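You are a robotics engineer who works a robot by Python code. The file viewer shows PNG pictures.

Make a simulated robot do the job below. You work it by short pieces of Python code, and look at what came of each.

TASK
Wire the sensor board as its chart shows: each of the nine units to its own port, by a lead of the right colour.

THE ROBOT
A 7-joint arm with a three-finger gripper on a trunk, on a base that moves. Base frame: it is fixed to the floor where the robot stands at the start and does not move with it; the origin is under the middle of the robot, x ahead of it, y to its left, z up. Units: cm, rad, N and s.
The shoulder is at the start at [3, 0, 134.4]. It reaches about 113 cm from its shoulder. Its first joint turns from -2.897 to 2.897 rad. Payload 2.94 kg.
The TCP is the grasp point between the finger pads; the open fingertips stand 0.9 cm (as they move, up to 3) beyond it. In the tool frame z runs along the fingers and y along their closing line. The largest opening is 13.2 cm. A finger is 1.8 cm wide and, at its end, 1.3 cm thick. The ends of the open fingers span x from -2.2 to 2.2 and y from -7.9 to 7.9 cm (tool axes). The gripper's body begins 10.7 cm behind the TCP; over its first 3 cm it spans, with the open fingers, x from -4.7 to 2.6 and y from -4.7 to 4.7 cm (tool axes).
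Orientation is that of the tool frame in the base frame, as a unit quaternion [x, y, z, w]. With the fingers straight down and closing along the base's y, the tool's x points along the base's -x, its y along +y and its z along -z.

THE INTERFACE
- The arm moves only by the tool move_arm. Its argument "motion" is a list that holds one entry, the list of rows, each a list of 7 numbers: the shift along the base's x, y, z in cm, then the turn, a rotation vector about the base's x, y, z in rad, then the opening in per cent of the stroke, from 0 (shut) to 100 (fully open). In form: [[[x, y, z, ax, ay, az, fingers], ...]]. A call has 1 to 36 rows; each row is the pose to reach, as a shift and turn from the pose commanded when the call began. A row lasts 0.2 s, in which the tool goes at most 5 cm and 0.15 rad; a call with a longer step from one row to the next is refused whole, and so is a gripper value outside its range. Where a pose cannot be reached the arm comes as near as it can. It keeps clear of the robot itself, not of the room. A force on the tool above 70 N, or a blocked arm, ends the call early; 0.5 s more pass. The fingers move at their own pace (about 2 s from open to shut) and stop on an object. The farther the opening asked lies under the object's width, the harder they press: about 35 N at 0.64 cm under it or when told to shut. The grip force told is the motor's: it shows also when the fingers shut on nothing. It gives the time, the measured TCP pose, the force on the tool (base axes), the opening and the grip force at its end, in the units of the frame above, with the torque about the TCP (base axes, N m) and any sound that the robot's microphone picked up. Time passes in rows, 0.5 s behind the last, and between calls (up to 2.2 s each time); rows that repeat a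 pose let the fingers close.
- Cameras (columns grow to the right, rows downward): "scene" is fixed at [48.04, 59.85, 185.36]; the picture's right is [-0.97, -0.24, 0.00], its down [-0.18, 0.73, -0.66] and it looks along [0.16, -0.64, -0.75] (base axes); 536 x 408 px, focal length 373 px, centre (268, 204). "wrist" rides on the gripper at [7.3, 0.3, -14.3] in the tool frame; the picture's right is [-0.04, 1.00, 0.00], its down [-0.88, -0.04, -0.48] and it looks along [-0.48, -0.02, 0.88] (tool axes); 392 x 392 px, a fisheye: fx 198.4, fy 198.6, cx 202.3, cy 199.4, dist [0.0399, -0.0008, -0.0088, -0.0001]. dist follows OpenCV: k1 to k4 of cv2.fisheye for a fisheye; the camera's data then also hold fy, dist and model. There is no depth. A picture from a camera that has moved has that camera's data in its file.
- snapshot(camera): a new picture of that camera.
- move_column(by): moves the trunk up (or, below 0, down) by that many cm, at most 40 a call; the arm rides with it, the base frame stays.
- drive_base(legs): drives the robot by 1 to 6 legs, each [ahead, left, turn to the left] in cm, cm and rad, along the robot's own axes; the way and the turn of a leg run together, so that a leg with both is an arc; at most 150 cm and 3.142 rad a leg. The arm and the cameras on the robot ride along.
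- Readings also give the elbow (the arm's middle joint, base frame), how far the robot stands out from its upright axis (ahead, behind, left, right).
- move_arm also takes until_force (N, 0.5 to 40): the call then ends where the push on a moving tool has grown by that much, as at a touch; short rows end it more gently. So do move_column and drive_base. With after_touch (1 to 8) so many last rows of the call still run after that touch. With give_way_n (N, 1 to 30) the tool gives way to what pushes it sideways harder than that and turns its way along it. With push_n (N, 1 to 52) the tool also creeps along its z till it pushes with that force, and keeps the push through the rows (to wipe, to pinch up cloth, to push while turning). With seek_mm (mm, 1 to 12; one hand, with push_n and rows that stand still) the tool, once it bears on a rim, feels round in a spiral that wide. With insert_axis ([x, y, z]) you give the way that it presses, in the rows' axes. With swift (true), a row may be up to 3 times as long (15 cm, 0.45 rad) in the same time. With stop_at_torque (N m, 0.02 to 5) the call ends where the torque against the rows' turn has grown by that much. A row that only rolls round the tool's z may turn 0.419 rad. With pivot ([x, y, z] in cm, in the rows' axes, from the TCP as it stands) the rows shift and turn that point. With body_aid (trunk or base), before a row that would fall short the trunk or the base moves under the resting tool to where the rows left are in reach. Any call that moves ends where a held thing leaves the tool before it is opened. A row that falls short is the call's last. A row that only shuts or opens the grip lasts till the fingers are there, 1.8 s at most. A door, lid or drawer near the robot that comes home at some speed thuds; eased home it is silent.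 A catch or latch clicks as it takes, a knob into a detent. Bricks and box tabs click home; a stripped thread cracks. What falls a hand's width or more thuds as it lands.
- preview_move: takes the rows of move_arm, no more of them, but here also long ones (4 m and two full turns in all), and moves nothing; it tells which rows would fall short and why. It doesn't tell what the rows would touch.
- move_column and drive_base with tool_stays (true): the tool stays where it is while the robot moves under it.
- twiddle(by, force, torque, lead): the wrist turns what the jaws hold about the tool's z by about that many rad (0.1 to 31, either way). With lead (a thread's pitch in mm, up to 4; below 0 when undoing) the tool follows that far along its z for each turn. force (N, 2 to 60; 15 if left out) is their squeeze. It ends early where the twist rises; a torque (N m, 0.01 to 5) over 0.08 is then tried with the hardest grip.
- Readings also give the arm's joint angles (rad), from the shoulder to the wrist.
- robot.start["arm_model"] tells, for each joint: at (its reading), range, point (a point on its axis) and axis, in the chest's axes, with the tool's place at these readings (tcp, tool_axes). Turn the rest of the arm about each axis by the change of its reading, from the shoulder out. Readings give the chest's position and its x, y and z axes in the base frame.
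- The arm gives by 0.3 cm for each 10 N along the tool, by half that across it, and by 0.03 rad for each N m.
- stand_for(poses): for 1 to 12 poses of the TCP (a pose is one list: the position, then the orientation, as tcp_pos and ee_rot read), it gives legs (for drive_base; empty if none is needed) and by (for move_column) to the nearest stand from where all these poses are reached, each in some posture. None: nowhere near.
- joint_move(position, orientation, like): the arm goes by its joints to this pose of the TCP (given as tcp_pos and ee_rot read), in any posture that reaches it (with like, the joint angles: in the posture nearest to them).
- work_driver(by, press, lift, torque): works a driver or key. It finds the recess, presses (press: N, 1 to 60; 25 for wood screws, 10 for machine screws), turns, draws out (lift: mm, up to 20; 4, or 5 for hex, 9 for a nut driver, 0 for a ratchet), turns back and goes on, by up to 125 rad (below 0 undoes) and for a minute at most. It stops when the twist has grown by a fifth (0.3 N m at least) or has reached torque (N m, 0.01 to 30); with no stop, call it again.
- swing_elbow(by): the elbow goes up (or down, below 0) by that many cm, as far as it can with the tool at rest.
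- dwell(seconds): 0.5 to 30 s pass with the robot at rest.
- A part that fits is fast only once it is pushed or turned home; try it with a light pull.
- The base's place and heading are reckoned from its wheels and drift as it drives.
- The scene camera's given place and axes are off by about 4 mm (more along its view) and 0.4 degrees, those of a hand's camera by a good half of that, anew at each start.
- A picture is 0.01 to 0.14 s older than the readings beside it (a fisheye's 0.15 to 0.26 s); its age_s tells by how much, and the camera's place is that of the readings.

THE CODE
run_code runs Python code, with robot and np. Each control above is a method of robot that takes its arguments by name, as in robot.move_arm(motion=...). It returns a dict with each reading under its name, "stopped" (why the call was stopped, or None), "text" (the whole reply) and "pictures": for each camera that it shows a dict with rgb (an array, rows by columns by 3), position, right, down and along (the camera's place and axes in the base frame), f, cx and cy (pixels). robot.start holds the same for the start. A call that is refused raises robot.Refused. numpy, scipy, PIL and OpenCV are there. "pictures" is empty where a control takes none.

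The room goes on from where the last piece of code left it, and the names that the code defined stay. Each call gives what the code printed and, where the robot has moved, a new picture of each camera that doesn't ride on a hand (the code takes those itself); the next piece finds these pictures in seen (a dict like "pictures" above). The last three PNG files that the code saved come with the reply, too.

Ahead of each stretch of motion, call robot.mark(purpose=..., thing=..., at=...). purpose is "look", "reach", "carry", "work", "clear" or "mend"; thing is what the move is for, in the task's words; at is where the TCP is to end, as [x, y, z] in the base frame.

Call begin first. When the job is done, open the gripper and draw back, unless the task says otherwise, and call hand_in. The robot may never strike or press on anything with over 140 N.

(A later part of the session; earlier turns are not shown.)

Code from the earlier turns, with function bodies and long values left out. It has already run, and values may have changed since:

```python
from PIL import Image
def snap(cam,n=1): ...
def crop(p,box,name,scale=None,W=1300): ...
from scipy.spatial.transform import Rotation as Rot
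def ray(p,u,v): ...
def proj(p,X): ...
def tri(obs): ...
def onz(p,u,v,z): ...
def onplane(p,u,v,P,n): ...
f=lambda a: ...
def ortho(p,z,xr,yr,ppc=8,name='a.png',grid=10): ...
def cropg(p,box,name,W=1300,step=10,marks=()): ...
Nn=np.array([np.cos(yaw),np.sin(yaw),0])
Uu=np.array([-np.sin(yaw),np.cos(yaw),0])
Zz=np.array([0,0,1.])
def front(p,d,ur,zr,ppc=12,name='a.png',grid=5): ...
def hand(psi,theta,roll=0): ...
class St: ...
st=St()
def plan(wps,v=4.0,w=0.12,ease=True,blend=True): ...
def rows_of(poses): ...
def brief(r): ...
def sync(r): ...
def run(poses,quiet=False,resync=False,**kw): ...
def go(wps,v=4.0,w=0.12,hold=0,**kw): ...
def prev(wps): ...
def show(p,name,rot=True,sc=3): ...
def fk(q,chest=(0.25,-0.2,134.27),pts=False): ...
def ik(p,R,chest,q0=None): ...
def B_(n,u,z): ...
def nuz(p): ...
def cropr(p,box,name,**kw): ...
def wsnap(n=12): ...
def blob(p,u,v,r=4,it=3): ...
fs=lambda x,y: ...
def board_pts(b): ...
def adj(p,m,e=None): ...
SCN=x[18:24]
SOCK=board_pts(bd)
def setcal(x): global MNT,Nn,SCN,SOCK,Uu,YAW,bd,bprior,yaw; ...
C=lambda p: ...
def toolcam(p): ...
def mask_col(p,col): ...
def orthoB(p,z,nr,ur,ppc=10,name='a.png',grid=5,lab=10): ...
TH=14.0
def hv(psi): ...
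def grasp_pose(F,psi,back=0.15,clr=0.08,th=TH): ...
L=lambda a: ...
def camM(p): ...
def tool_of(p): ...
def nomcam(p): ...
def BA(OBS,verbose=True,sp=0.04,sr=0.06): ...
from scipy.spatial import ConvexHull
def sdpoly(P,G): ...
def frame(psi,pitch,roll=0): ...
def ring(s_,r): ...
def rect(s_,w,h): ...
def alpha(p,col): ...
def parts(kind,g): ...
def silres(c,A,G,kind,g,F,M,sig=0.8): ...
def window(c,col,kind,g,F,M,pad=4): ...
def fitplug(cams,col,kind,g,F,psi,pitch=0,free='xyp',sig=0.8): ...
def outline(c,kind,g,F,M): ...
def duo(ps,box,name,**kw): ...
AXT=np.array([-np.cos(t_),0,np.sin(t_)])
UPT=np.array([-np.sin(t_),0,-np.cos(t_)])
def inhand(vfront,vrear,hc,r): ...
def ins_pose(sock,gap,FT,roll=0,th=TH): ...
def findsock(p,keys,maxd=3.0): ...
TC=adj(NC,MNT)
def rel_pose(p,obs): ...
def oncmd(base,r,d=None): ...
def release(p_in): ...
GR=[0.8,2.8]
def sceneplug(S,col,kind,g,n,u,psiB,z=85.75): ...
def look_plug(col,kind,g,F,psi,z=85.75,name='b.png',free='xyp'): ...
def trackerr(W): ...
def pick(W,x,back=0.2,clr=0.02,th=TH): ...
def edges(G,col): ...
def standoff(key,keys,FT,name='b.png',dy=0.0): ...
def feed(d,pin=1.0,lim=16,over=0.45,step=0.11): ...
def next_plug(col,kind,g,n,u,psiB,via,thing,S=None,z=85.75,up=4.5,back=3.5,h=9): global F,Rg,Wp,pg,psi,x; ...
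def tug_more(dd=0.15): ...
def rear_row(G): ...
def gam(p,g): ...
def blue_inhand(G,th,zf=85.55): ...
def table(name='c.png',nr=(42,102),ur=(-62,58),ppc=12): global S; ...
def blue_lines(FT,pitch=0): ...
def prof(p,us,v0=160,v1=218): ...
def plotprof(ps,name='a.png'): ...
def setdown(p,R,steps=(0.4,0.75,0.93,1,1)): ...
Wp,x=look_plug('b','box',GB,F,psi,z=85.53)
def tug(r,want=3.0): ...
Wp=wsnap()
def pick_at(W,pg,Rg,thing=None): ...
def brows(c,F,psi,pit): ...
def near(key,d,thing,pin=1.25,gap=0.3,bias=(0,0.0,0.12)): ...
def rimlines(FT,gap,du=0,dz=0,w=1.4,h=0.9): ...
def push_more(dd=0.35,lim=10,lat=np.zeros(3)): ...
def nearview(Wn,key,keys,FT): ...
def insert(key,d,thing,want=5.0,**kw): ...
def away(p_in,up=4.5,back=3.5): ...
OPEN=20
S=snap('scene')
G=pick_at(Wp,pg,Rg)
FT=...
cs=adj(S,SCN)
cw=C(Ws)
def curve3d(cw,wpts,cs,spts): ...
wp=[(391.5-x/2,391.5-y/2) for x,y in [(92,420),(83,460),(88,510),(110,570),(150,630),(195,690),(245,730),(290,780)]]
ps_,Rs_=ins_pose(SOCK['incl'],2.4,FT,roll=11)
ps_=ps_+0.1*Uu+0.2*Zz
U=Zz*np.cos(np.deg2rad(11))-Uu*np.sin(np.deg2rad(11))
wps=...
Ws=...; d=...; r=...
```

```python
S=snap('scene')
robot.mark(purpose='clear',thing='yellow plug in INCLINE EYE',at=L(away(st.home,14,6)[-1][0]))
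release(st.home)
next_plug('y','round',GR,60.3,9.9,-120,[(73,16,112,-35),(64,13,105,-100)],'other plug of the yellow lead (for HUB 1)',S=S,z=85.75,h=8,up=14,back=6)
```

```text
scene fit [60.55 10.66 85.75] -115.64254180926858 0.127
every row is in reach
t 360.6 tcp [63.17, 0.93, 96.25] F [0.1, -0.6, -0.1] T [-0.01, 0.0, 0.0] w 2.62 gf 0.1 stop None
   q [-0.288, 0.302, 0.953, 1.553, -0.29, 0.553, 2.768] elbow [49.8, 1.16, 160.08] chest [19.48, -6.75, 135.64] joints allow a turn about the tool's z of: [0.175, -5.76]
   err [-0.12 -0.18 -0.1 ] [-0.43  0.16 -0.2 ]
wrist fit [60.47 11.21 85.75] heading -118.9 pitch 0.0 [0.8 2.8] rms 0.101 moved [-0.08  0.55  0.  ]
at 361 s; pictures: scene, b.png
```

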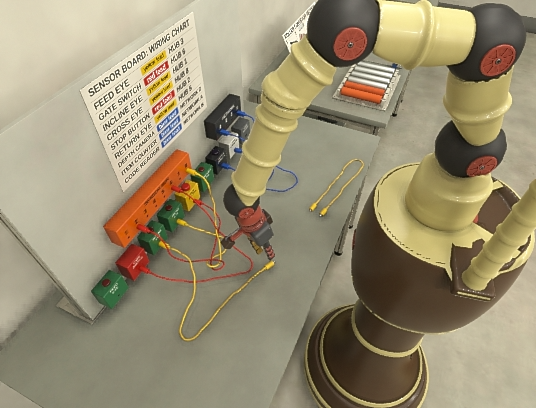

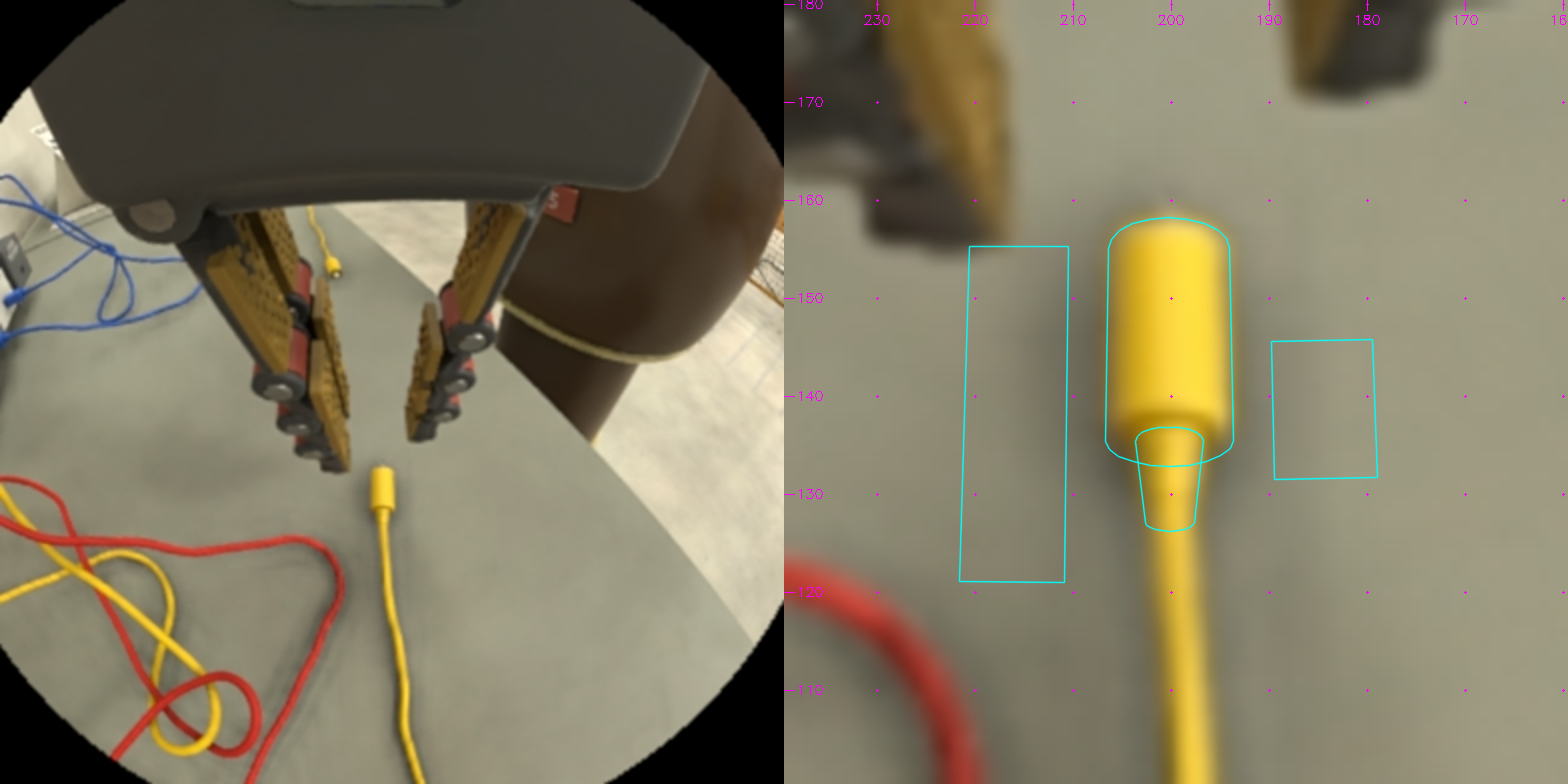

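```python
pg,Rg=grasp_pose(x[:3],x[3],back=0.25,clr=0.02)
G=pick_at(Wp,pg,Rg)
if G is not None:
    v=edges(G,'y'); FT=inhand(v,rear_row(G),85.75-0.5*(G['ztcp']+88.33),0.75); print(FT)
    cropr(G,(160,155,235,230),'a.png',W=600,step=5,gamma=0.8)
    if 1.4<st.last['gripper_width']<1.56 and 3.0<FT@AXT<3.4:
        ps_,Rs_=ins_pose(SOCK['H1'],2.4,FT); ps_=ps_+0.1*Uu+0.2*Zz
        wps=[(st.p+[0,0,7],hand(YAW-112,14),0),(B_(62,21,108),hand(YAW-75,14),0),(B_(70,30,114),hand(YAW-25,14),0),(ps_-6*Nn+1.8*Zz+0.8*Uu,Rs_,0),(ps_-2.5*Nn,Rs_,0),(ps_,Rs_,0)]
        r=prev(wps)
        if 'every row' in r['text']:
            robot.mark(purpose='carry',thing='yellow lead to HUB 1',at=L(ps_+2.4*Nn))
            r=go(wps,v=3.8,w=0.13)
            Ws,d=standoff('H1',['H1','H3','H4','H5'],FT)
            edges(Ws,'y'); table()
```

```text
every row is in reach
t 363.8 tcp [63.53, 1.51, 88.3] F [-0.8, 0.4, -0.5] T [0.0, -0.02, -0.03] w 1.49 gf 34.8 stop None
   q [-0.288, 0.482, 0.993, 1.414, -0.297, 0.478, 2.84] elbow [53.61, 2.21, 154.05] chest [19.52, -6.74, 135.64] mean force: [-0.27, -0.54, 1.05] | joints allow a turn about the tool's z of: [0.175, -5.934]
   err [-0.05 -0.11 -0.15] [-0.29  0.43 -0.08]
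tcp z 88.33715338388429 wanted [63.48  1.59 88.37]
front edge row (colour) [207.58]
top front [-2.95 -0.11  2.63] s 3.5 top rear s 0.67 finger corner s 2.84
[-2.77  0.    3.35]
at 364 s; pictures: scene, a.png
```

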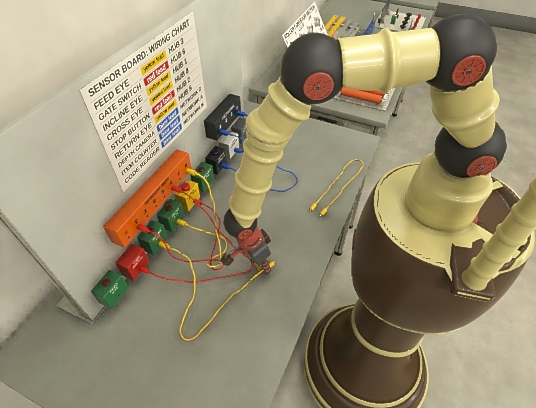

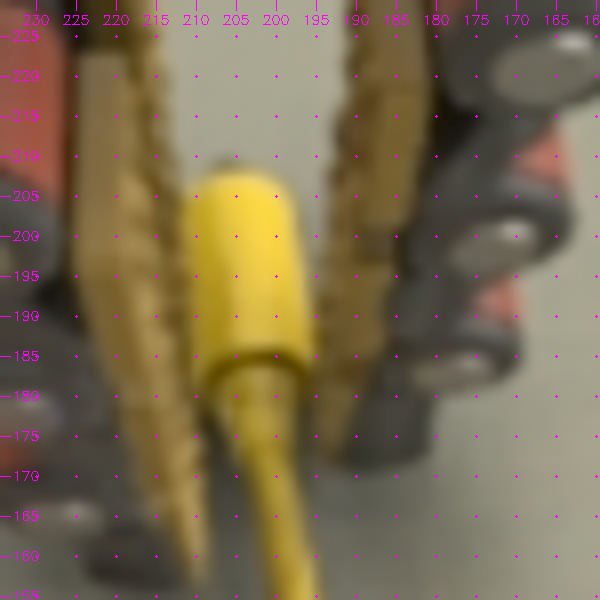

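```python
def round_lines(FT,yaw=0,pitch=0,r=0.75,Lb=2.85):
    M=np.array([AXT,[0,1,0],UPT]); Rl=Rot.from_euler('ZY',[yaw,-pitch],degrees=True).as_matrix()
    out=[]
    for P in [np.vstack([ring(0,r),ring(-Lb,r)]),np.vstack([ring(-Lb,0.42),ring(-Lb-1.1,0.3)]),np.vstack([ring(0,0.2),ring(1.0,0.2)])]:
        Q=proj(TC,FT+(P@Rl.T)@M); h=ConvexHull(Q); out.append(Q[np.r_[h.vertices,h.vertices[0]]])
    return out
def centres(G,col,rows):
    A=alpha(G,col); o=[]
    for v in rows:
        a=A[v,192:216]; a=np.clip((a-np.median(A[v,[191,192,214,215]]))/(a.max()-np.median(A[v,[191,192,214,215]])),0,1)
        i=np.where(a>0.5)[0]; l,r_=i[0],i[-1]
        lo=l-(a[l]-.5)/(a[l]-a[l-1]); hi=r_+(a[r_]-.5)/(a[r_]-a[r_+1]); o.append((v,192+lo,192+hi,192+(lo+hi)/2))
    return np.array(o)
g=G['rgb'].astype(float)
print(centres(G,'y',[204,202,200,197,194,191,188]))
ims=[cropr(G,(180,165,225,215),None,W=520,step=5,gamma=0.8,lines=round_lines(FT+[0,dy,0],yw)) for dy,yw in [(0,0),(0.06,4),(0.1,7)]]
Image.fromarray(np.hstack(ims)).save('b.png')
```

```text
[[204.   199.59 210.79 205.19]
 [202.   199.   211.23 205.11]
 [200.   198.6  210.98 204.79]
 [197.   198.1  210.63 204.36]
 [194.   197.67 211.24 204.45]
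 [191.   197.23 210.56 203.9 ]
 [188.   194.76 210.26 202.51]]
at 364 s; pictures: b.png
```

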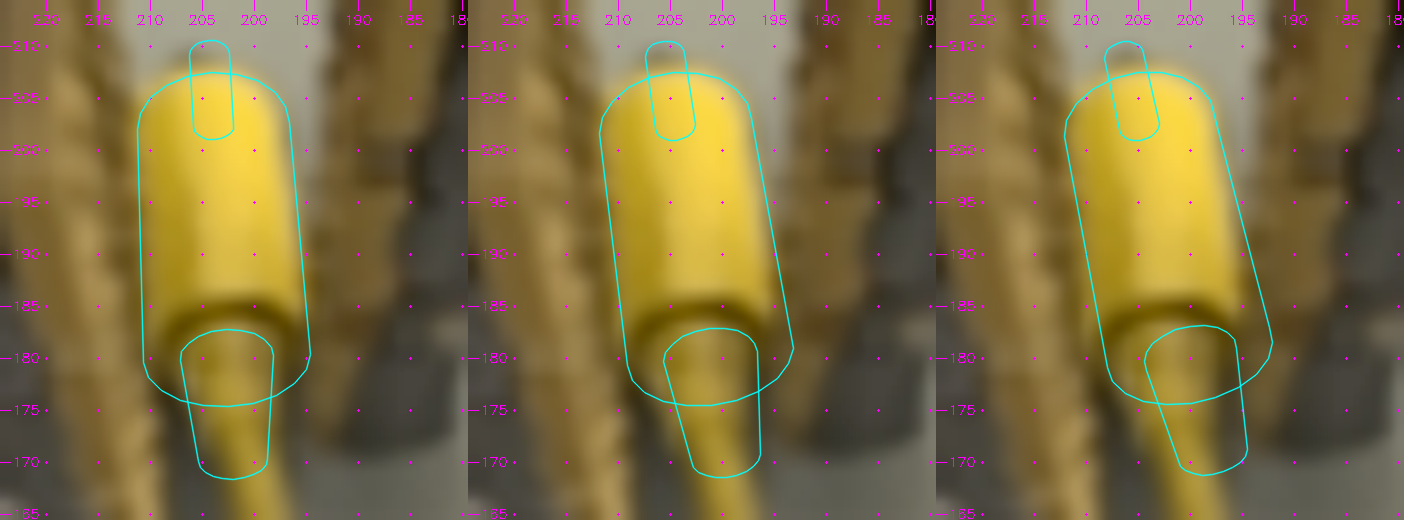

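```python
FT[1]=0.08
Rs_=hand(YAW-1.5,TH); ps_=SOCK['H1']-2.4*Nn-Rs_.apply(FT)+0.1*Uu+0.2*Zz
wps=[(st.p+[0,0,7],hand(YAW-112,14),0),(B_(62,21,108),hand(YAW-75,14),0),(B_(70,30,114),hand(YAW-25,14),0),(ps_-6*Nn+1.8*Zz+0.8*Uu,Rs_,0),(ps_-2.5*Nn,Rs_,0),(ps_,Rs_,0)]
r=prev(wps)
if 'every row' in r['text']:
    robot.mark(purpose='carry',thing='yellow lead to HUB 1',at=L(ps_+2.4*Nn))
    r=go(wps,v=3.8,w=0.13)
    Ws,d=standoff('H1',['H1','H3','H4','H5'],FT)
    edges(Ws,'y'); table()
    ims=[cropr(Ws,(180,165,225,225),None,W=520,step=5,gamma=0.7,lines=l) for l in [[],round_lines(FT,2),round_lines(FT-[0,0.15,0],0)]]
    Image.fromarray(np.hstack(ims)).save('a.png')
```

```text
every row is in reach
t 368.3 tcp [91.73, 12.73, 107.41] F [0.2, -0.7, -0.9] T [-0.04, 0.01, -0.02] w 1.49 gf 35.3 stop None
   q [-0.325, 0.574, 0.553, 1.234, -0.239, 0.576, 0.738] elbow [54.43, 3.53, 160.36] chest [19.7, -6.8, 135.71] joints allow a turn about the tool's z of: [2.269, -3.665]
   err [ 0.02 -0.15 -0.29] [-0.17 -0.2  -0.26]
   H1 [206.9  217.35] [0.76 0.28]
   H3 [137.83 221.28] [0.8  0.36]
   H4 [107.86 222.49] [0.71 0.32]
   H5 [ 81.82 223.38] [0.57 0.32]
socket minus plug front (n,u,z) [2.24 0.08 0.05] tool err [ 0.15 -0.14 -0.27] [-0.27 -0.15 -0.41]
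front edge row (colour) [205.52]
at 369 s; pictures: scene, b.png, c.png, a.png
```

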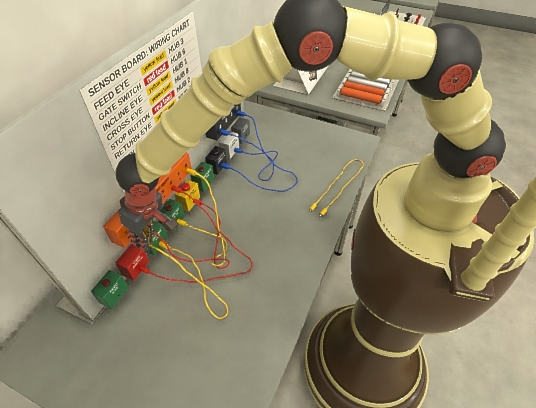

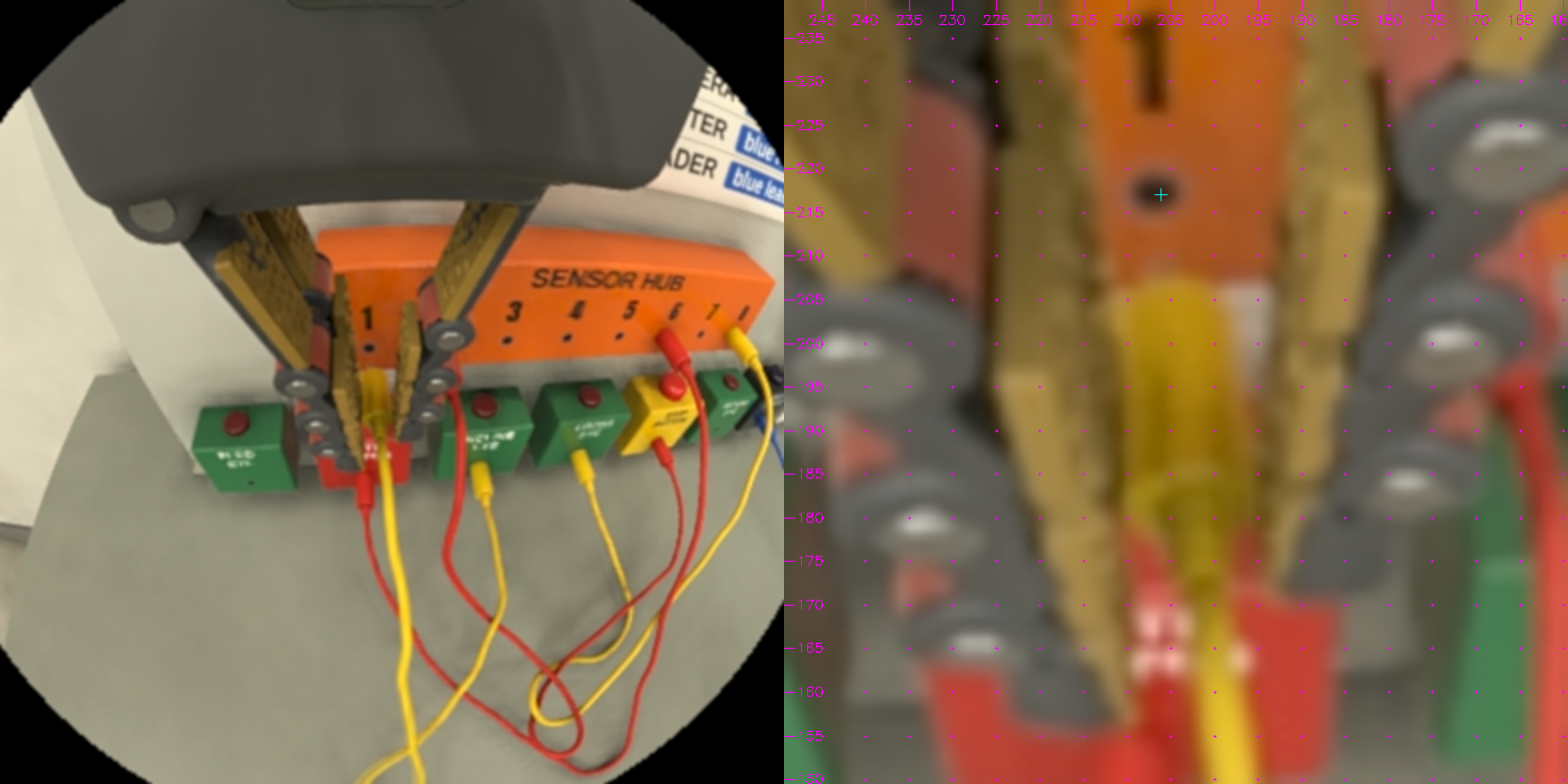

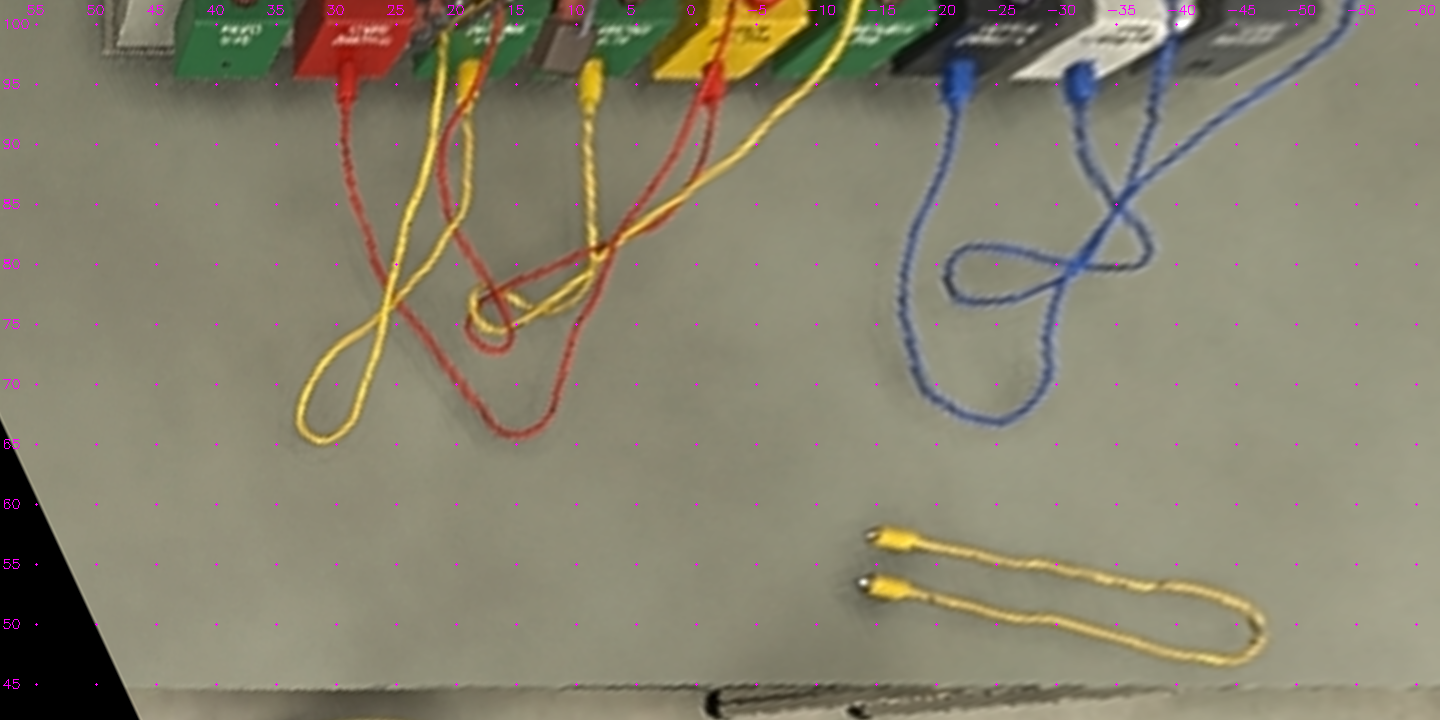

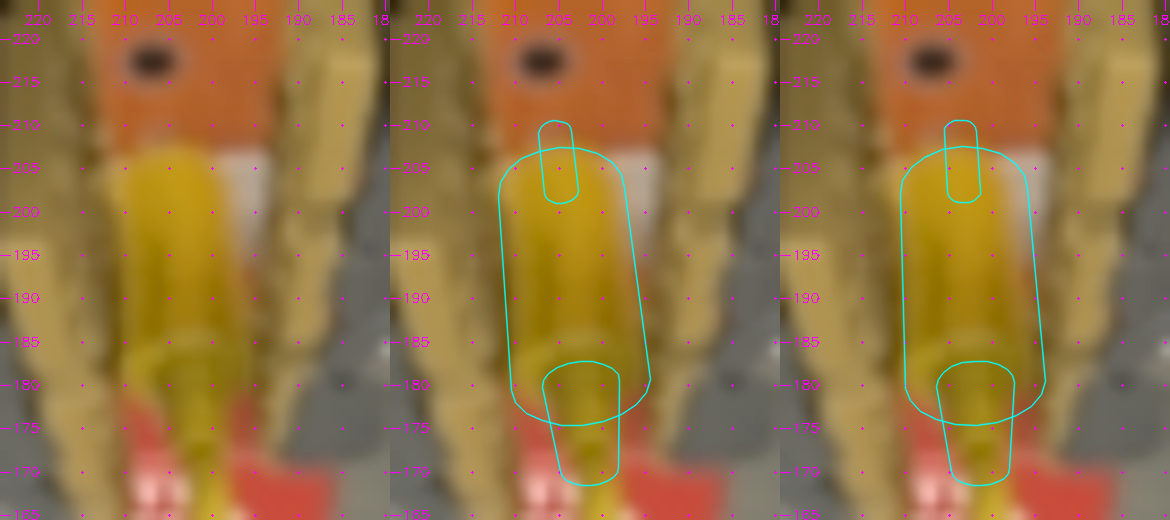

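```python
ok=insert('H1',d-0.13*Uu,'yellow plug into HUB 1',pin=1.0,lim=16,over=0.55,want=7.0)
```

```text
t 372.6 tcp [94.07, 12.31, 107.67] F [-12.5, 2.4, 0.0] T [0.05, 0.3, 0.0] w 1.47 gf 34.8 stop None
   q [-0.305, 0.642, 0.511, 1.161, -0.204, 0.634, 0.684] elbow [55.74, 3.77, 158.9] chest [19.46, -6.61, 135.55] joints allow a turn about the tool's z of: [2.269, -3.665] | heard: snap
   err [-0.35 -0.12 -0.17] [-0.05  0.71 -0.37]
offset from home (n,u,z) [ 0.19 -0.19 -0.17] F nuz [-12.73  -0.08   0.  ]
pull force (n,u,z) [ 5.12  1.59 -2.36] moved [-0.   -0.04 -0.11] []
snap True holds True
at 374 s; pictures: scene, a.png
```

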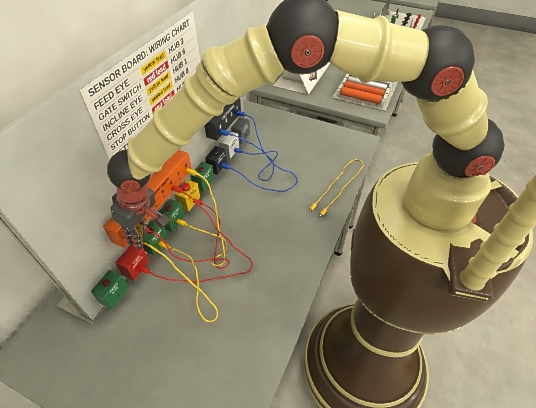

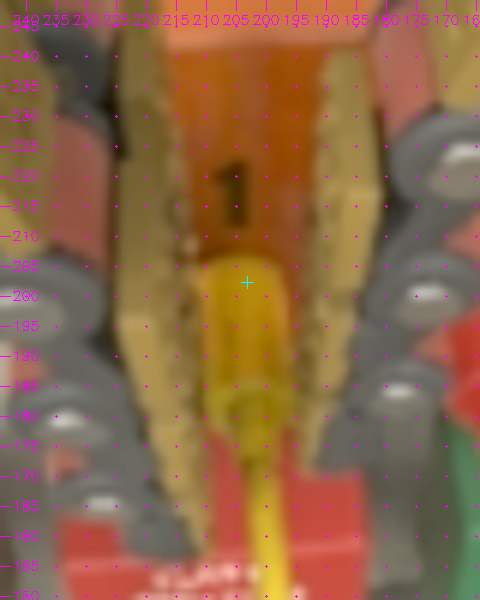

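```python
S=snap('scene')
robot.mark(purpose='clear',thing='yellow plug in HUB 1',at=L(away(st.home)[-1][0]))
release(st.home)
next_plug('y','round',GR,57.3,-14.7,85,[(73,18,113,20),(62,-8,106,65)],'plug of a yellow lead (for RETURN EYE)',S=S,z=85.75,h=8)
```

```text
scene fit [ 57.27 -15.2   85.75] 79.64052789554717 0.13
every row is in reach
t 380.8 tcp [52.23, -28.95, 96.5] F [-0.2, 0.4, 0.3] T [-0.01, 0.02, 0.0] w 2.74 gf 0.1 stop None
   q [0.792, -0.061, 1.36, 1.499, 0.494, 0.492, -2.44] elbow [37.02, -22.31, 160.09] chest [19.24, -7.3, 135.62] joints allow a turn about the tool's z of: [6.109, -0.698]
   err [ 0.12 -0.08  0.15] [ 0.06  0.01 -0.02]
wrist fit [ 57.51 -14.68  85.75] heading 81.0 pitch 0.0 [0.8 2.8] rms 0.094 moved [0.24 0.52 0.  ]
at 381 s; pictures: scene, b.png
```

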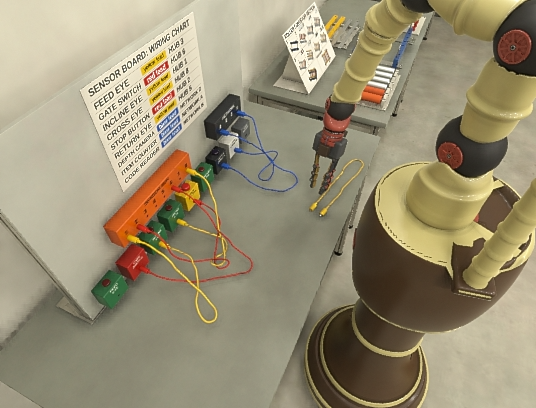

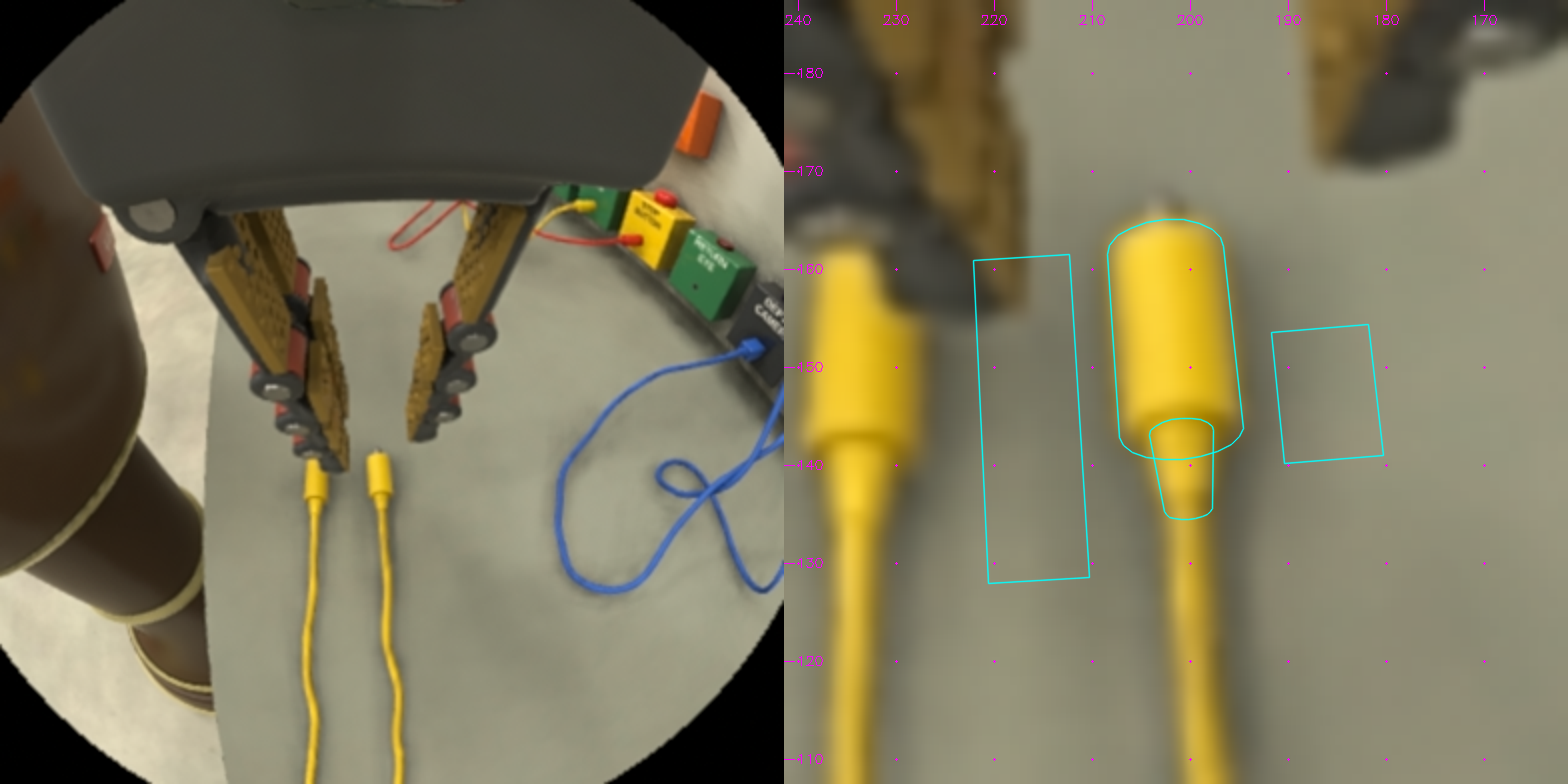

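```python
pg,Rg=grasp_pose(x[:3],x[3],back=0.2,clr=0.02)
G=pick_at(Wp,pg,Rg)
if G is not None:
    v=edges(G,'y'); FT=inhand(v,rear_row(G),85.75-0.5*(G['ztcp']+88.33),0.75); print(FT)
    cropr(G,(170,160,235,225),'a.png',W=600,step=5,gamma=0.8,lines=round_lines(FT-[0,0.1,0]))
    if 1.4<st.last['gripper_width']<1.56 and 2.95<FT@AXT<3.4:
        ps_,Rs_=ins_pose(SOCK['ret'],2.4,FT); ps_=ps_+0.1*Uu+0.2*Zz
        wps=[(st.p+[0,0,7],hand(YAW+76,14),0),(B_(62,-12,105),hand(YAW+50,14),0),(B_(73,-7,104),hand(YAW+18,14),0),(ps_-5.5*Nn+2*Zz,Rs_,0),(ps_-2.5*Nn,Rs_,0),(ps_,Rs_,0)]
        r=prev(wps)
        if 'every row' in r['text']:
            robot.mark(purpose='carry',thing='yellow lead to RETURN EYE',at=L(ps_+2.4*Nn))
            r=go(wps,v=3.8,w=0.13)
            Ws,d=standoff('ret',['ret'],FT)
            edges(Ws,'y'); table()
```

```text
every row is in reach
t 384.0 tcp [52.44, -28.43, 88.21] F [-1.2, 0.3, 2.7] T [0.0, 0.13, -0.02] w 1.47 gf 35.0 stop None
   q [0.775, 0.119, 1.47, 1.306, 0.583, 0.417, -2.546] elbow [39.85, -24.55, 153.42] chest [19.21, -7.3, 135.62] mean force: [-1.28, 1.2, 4.33] | joints allow a turn about the tool's z of: [6.283, -0.524]
   err [ 0.01 -0.13 -0.08] [0.31 0.21 0.04]
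tcp z 88.24933779947425 wanted [ 52.51 -28.44  88.37]
front edge row (colour) [203.92]
top front [-2.43 -0.09  2.45] s 2.95 top rear s 0.13 finger corner s 2.84
[-2.25  0.    3.18]
every row is in reach
t 387.7 tcp [85.01, -24.21, 93.46] F [0.1, 0.3, -0.7] T [0.03, -0.02, 0.01] w 1.47 gf 34.2 stop None
   q [0.276, 0.768, 0.428, 1.536, 0.14, 0.161, -0.211] elbow [58.45, -17.43, 156.13] chest [19.71, -7.23, 135.53] joints allow a turn about the tool's z of: [3.142, -2.793]
   err [ 0.1  -0.09 -0.17] [ 0.11 -0.22 -0.22]
   ret [205.94 213.7 ] [0.64 0.8 ]
socket minus plug front (n,u,z) [ 2.29  0.13 -0.08] tool err [ 0.1  -0.23 -0.13] [ 0.1  -0.33 -0.2 ]
front edge row (colour) [204.78]
at 388 s; pictures: scene, a.png, b.png, c.png
```

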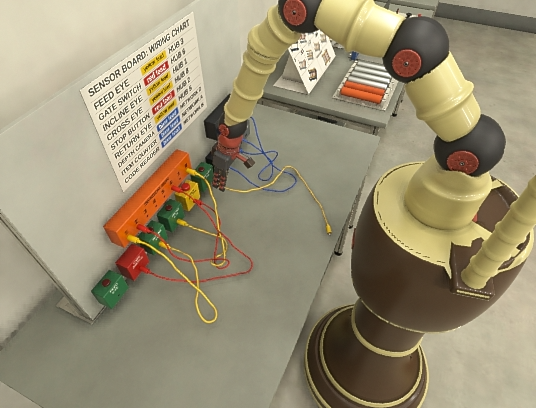

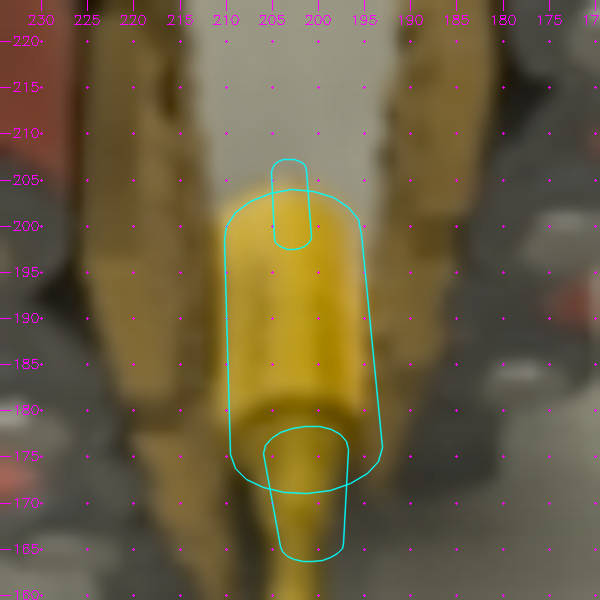

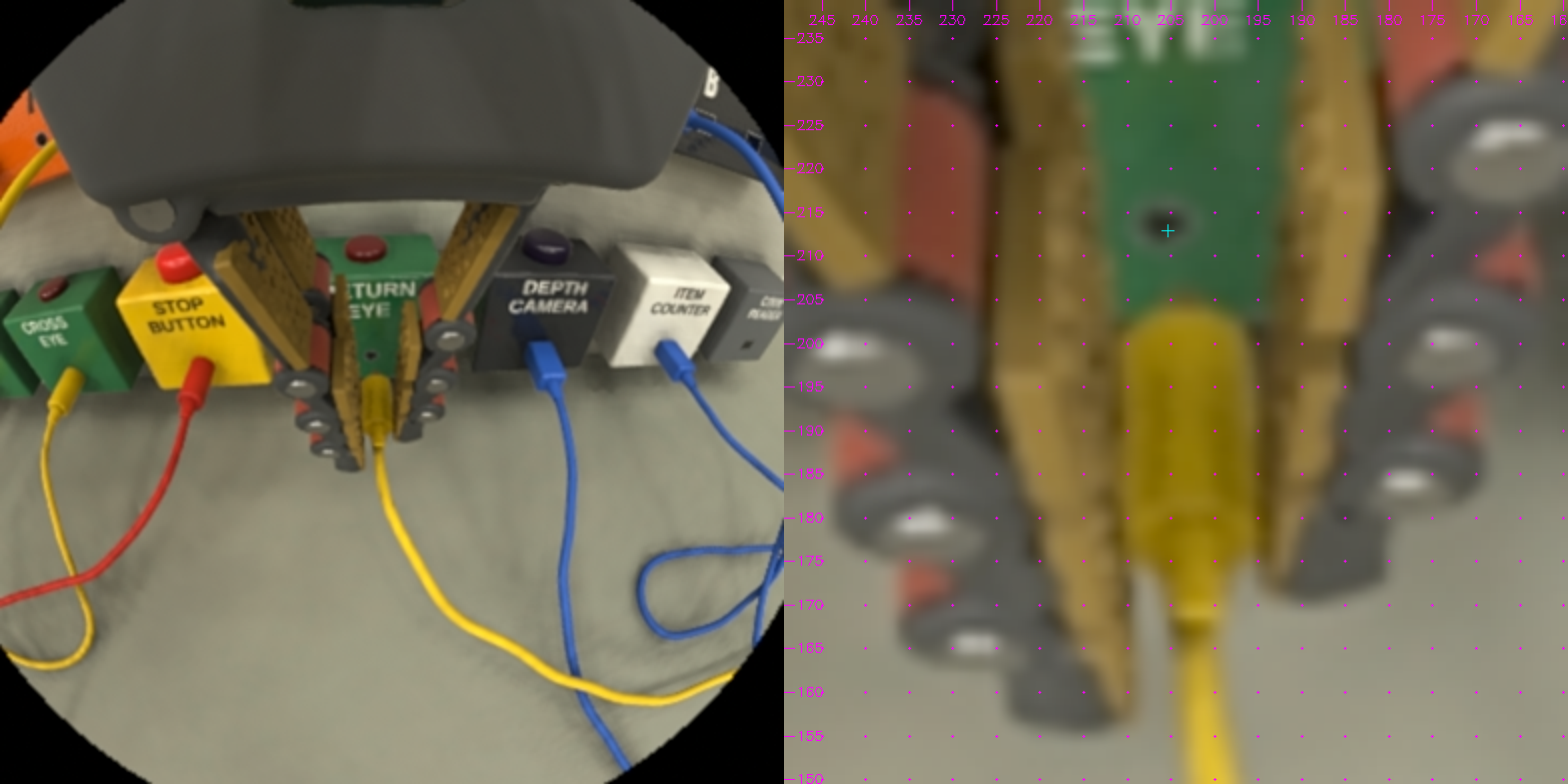

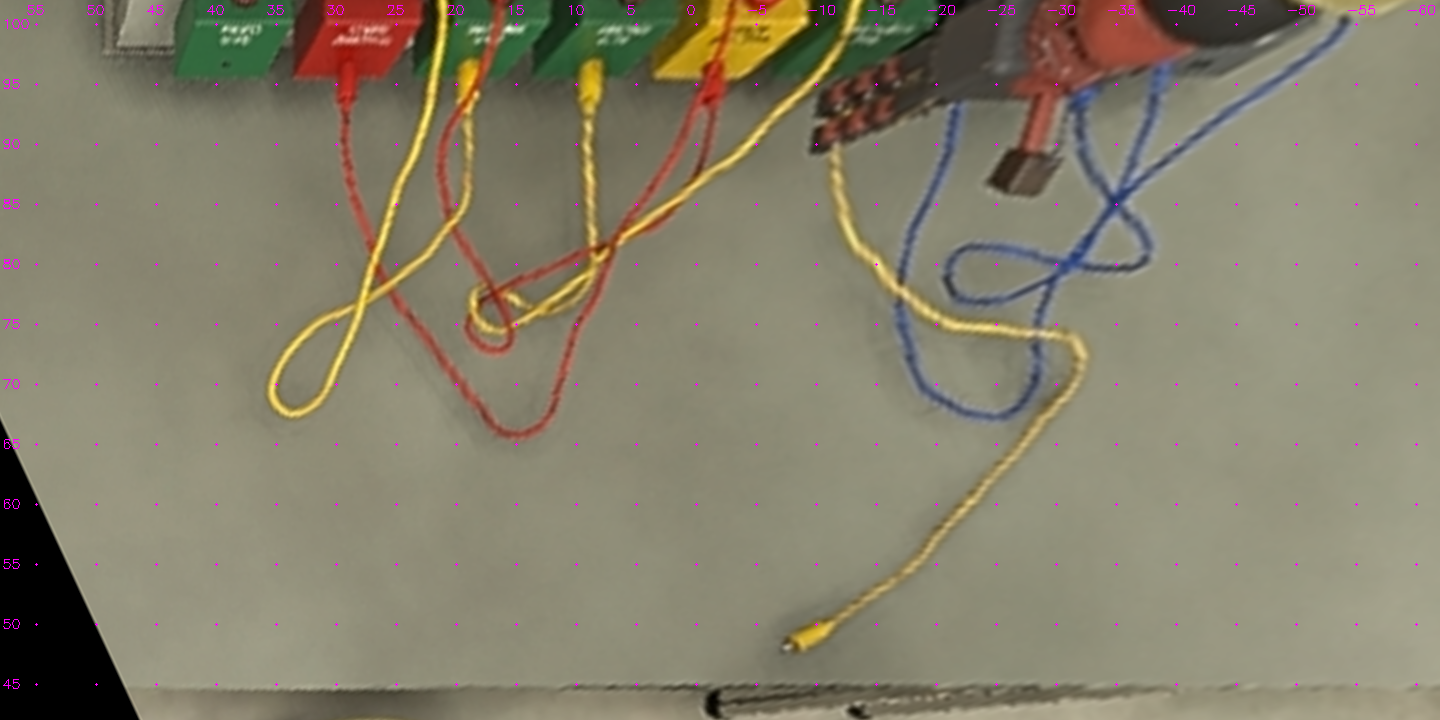

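```python
ok=insert('ret',d-0.04*Uu-0.02*Nn,'yellow plug into RETURN EYE',pin=1.0,lim=16,over=0.5,want=7.0)
S=snap('scene'); F,psi=sceneplug(S,'y','round',GR,48.4,-8.2,120,85.75)
pg,Rg=grasp_pose(F,psi,back=0.2,clr=0.0)
wps=away(st.home)+[(B_(72,-9,104),hand(YAW+30,TH),OPEN),(B_(56,-12,102),hand(YAW+95,TH),OPEN),(pg+[0,0,8],Rg,OPEN)]
prev(wps); prev(wps+[(pg,Rg,OPEN)]); None
```

```text
t 391.7 tcp [87.27, -24.3, 93.48] F [-10.1, 1.1, 2.1] T [-0.03, 0.18, -0.06] w 1.45 gf 35.6 stop None
   q [0.269, 0.82, 0.393, 1.468, 0.087, 0.223, -0.154] elbow [59.24, -17.65, 154.87] chest [19.53, -7.0, 135.74] joints allow a turn about the tool's z of: [3.142, -2.793] | heard: snap
   err [-0.29  0.11 -0.15] [ 0.16  0.48 -0.11]
offset from home (n,u,z) [ 0.08  0.05 -0.15] F nuz [-10.12  -0.89   2.1 ]
pull force (n,u,z) [ 5.1  -0.18 -3.27] moved [-0.05 -0.02  0.03] []
snap True holds True
scene fit [47.88 -7.82 85.75] 125.79892784811742 0.114
every row is in reach
every row is in reach
at 393 s; pictures: scene, a.png
```

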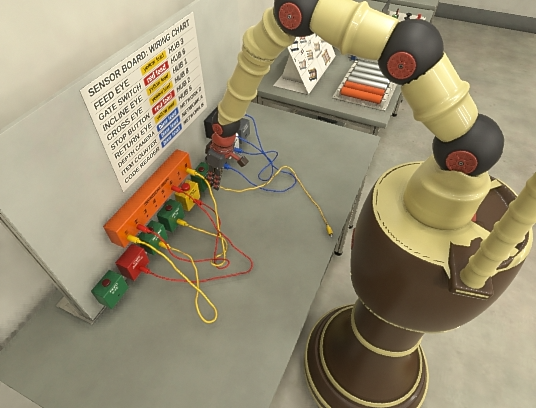

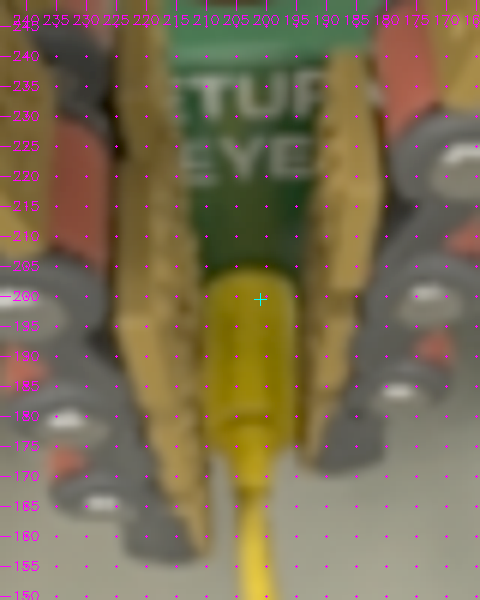

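```python
robot.mark(purpose='clear',thing='yellow plug in RETURN EYE',at=L(away(st.home)[-1][0]))
release(st.home)
next_plug('y','round',GR,47.9,-7.8,125,[(72,-9,104,30),(56,-12,102,95)],'other plug of the yellow lead (for HUB 5)',S=S,z=85.75,h=8)
```

```text
scene fit [47.88 -7.82 85.75] 125.81936869428667 0.114
every row is in reach
t 398.3 tcp [46.7, -19.72, 96.38] F [-0.3, 0.4, 0.5] T [-0.02, -0.02, 0.0] w 2.61 gf 0.2 stop None
   q [0.599, -0.105, 1.319, 1.71, 0.298, 0.449, -2.88] elbow [38.73, -18.38, 162.06] chest [19.29, -7.18, 135.7] joints allow a turn about the tool's z of: [6.283, -0.175]
   err [-0.01  0.02  0.03] [ 0.32  0.3  -0.3 ]
wrist fit [47.72 -7.59 85.75] heading 126.8 pitch 0.0 [0.8 2.8] rms 0.094 moved [-0.16  0.23  0.  ]
at 398 s; pictures: scene, b.png
```

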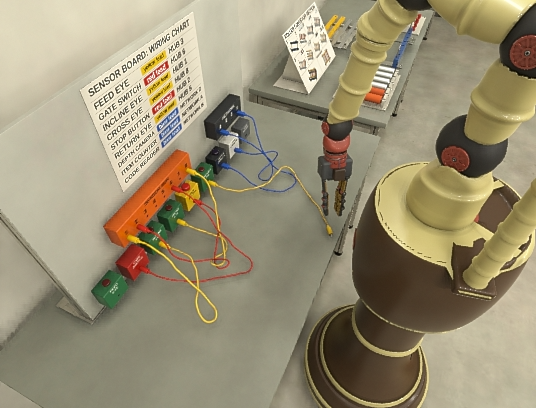

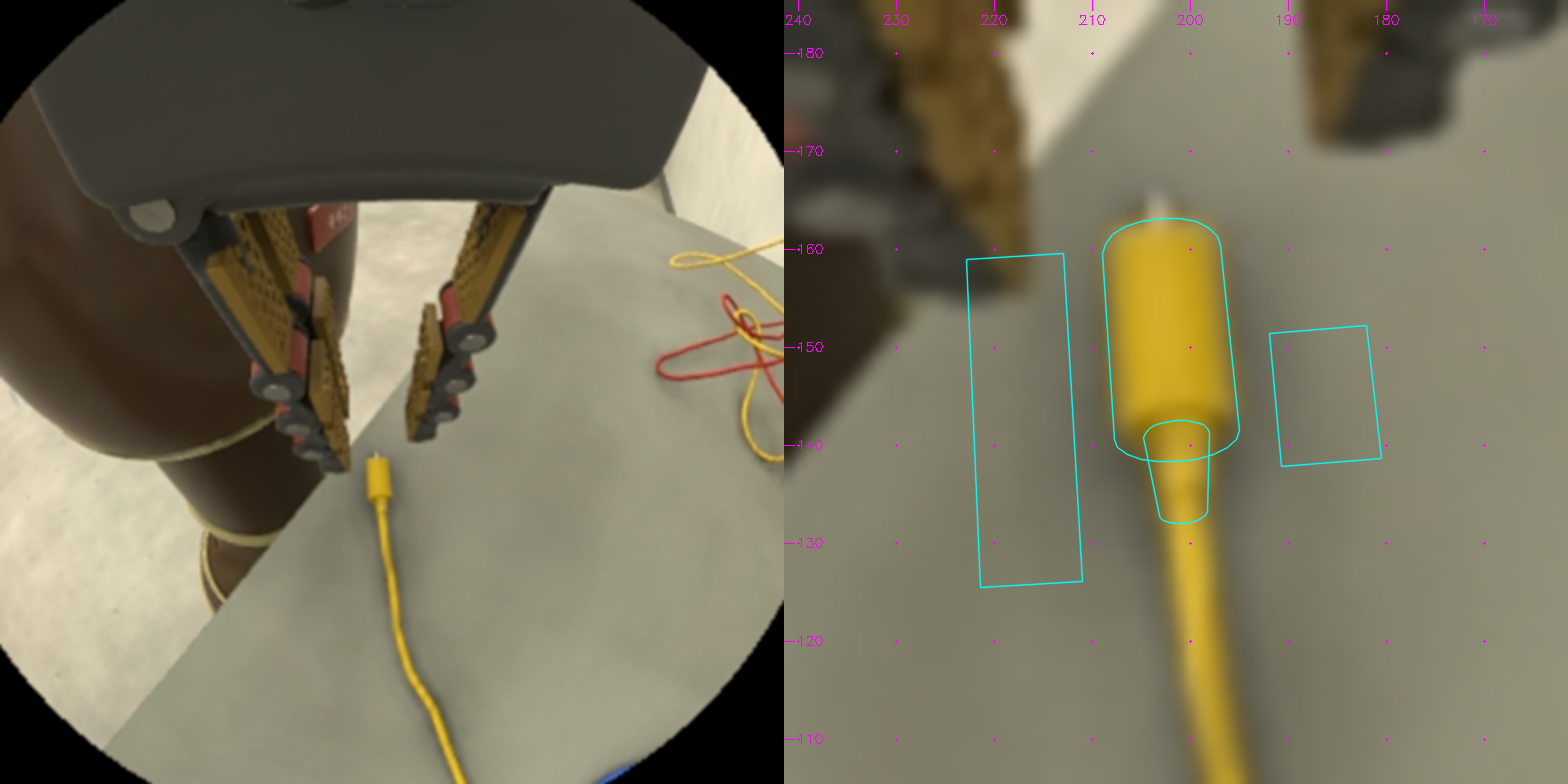

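```python
pg,Rg=grasp_pose(x[:3],x[3],back=0.25,clr=0.02)
G=pick_at(Wp,pg,Rg)
if G is not None:
    v=edges(G,'y'); FT=inhand(v,rear_row(G),85.75-0.5*(G['ztcp']+88.33),0.75); print(FT)
    cropr(G,(170,160,235,225),'a.png',W=600,step=5,gamma=0.8,lines=round_lines(FT-[0,0.1,0]))
    if 1.4<st.last['gripper_width']<1.56 and 2.92<FT@AXT<3.4:
        ps_,Rs_=ins_pose(SOCK['H5'],2.4,FT); ps_=ps_+0.1*Uu+0.2*Zz
        wps=[(st.p+[0,0,8]+1.0*Nn,hand(YAW+120,14),0),(B_(56,-6,108),hand(YAW+85,14),0),(B_(64,4,116),hand(YAW+42,14),0),(B_(74,13.5,114),hand(YAW+10,14),0),(ps_-6*Nn+1.8*Zz+0.8*Uu,Rs_,0),(ps_-2.5*Nn,Rs_,0),(ps_,Rs_,0)]
        r=prev(wps)
        if 'every row' in r['text']:
            robot.mark(purpose='carry',thing='yellow lead to HUB 5',at=L(ps_+2.4*Nn))
            r=go(wps,v=3.8,w=0.135)
            Ws,d=standoff('H5',['H3','H5','H7'],FT)
            edges(Ws,'y'); table()
```

```text
every row is in reach
t 401.3 tcp [46.61, -19.6, 88.3] F [1.1, 0.4, 1.1] T [-0.03, -0.06, -0.02] w 1.43 gf 35.0 stop None
   q [0.593, 0.073, 1.447, 1.51, 0.374, 0.349, -2.976] elbow [42.01, -20.4, 154.95] chest [19.33, -7.2, 135.7] mean force: [0.04, -0.06, 0.79] | joints allow a turn about the tool's z of: [6.283, 0.0]
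   err [ 0.01 -0.07 -0.08] [ 0.17  0.29 -0.11]
tcp z 88.3447423360198 wanted [ 46.67 -19.51  88.37]
front edge row (colour) [205.18]
top front [-2.63 -0.1   2.55] s 3.17 top rear s 0.37 finger corner s 2.84
[-2.45  0.    3.28]
every row is in reach
t 407.0 tcp [88.99, -3.03, 107.62] F [-0.4, -0.1, -0.6] T [0.02, -0.02, 0.01] w 1.43 gf 34.9 stop None
   q [-0.087, 0.461, 0.567, 1.442, -0.166, 0.435, 0.428] elbow [53.14, -4.64, 163.53] chest [19.69, -6.95, 135.66] joints allow a turn about the tool's z of: [2.618, -3.316]
   err [ 0.07 -0.14 -0.08] [-0.1  -0.07 -0.24]
   H3 [275.75 210.6 ] [ 0.15 -0.01]
   H5 [205.05 214.54] [ 0.   -0.17]
   H7 [135.09 217.23] [-0.04 -0.41]
socket minus plug front (n,u,z) [ 2.23  0.03 -0.07] tool err [ 0.16 -0.12 -0.14] [-0.09 -0.2  -0.28]
front edge row (colour) [204.11]
at 407 s; pictures: scene, a.png, b.png, c.png
```

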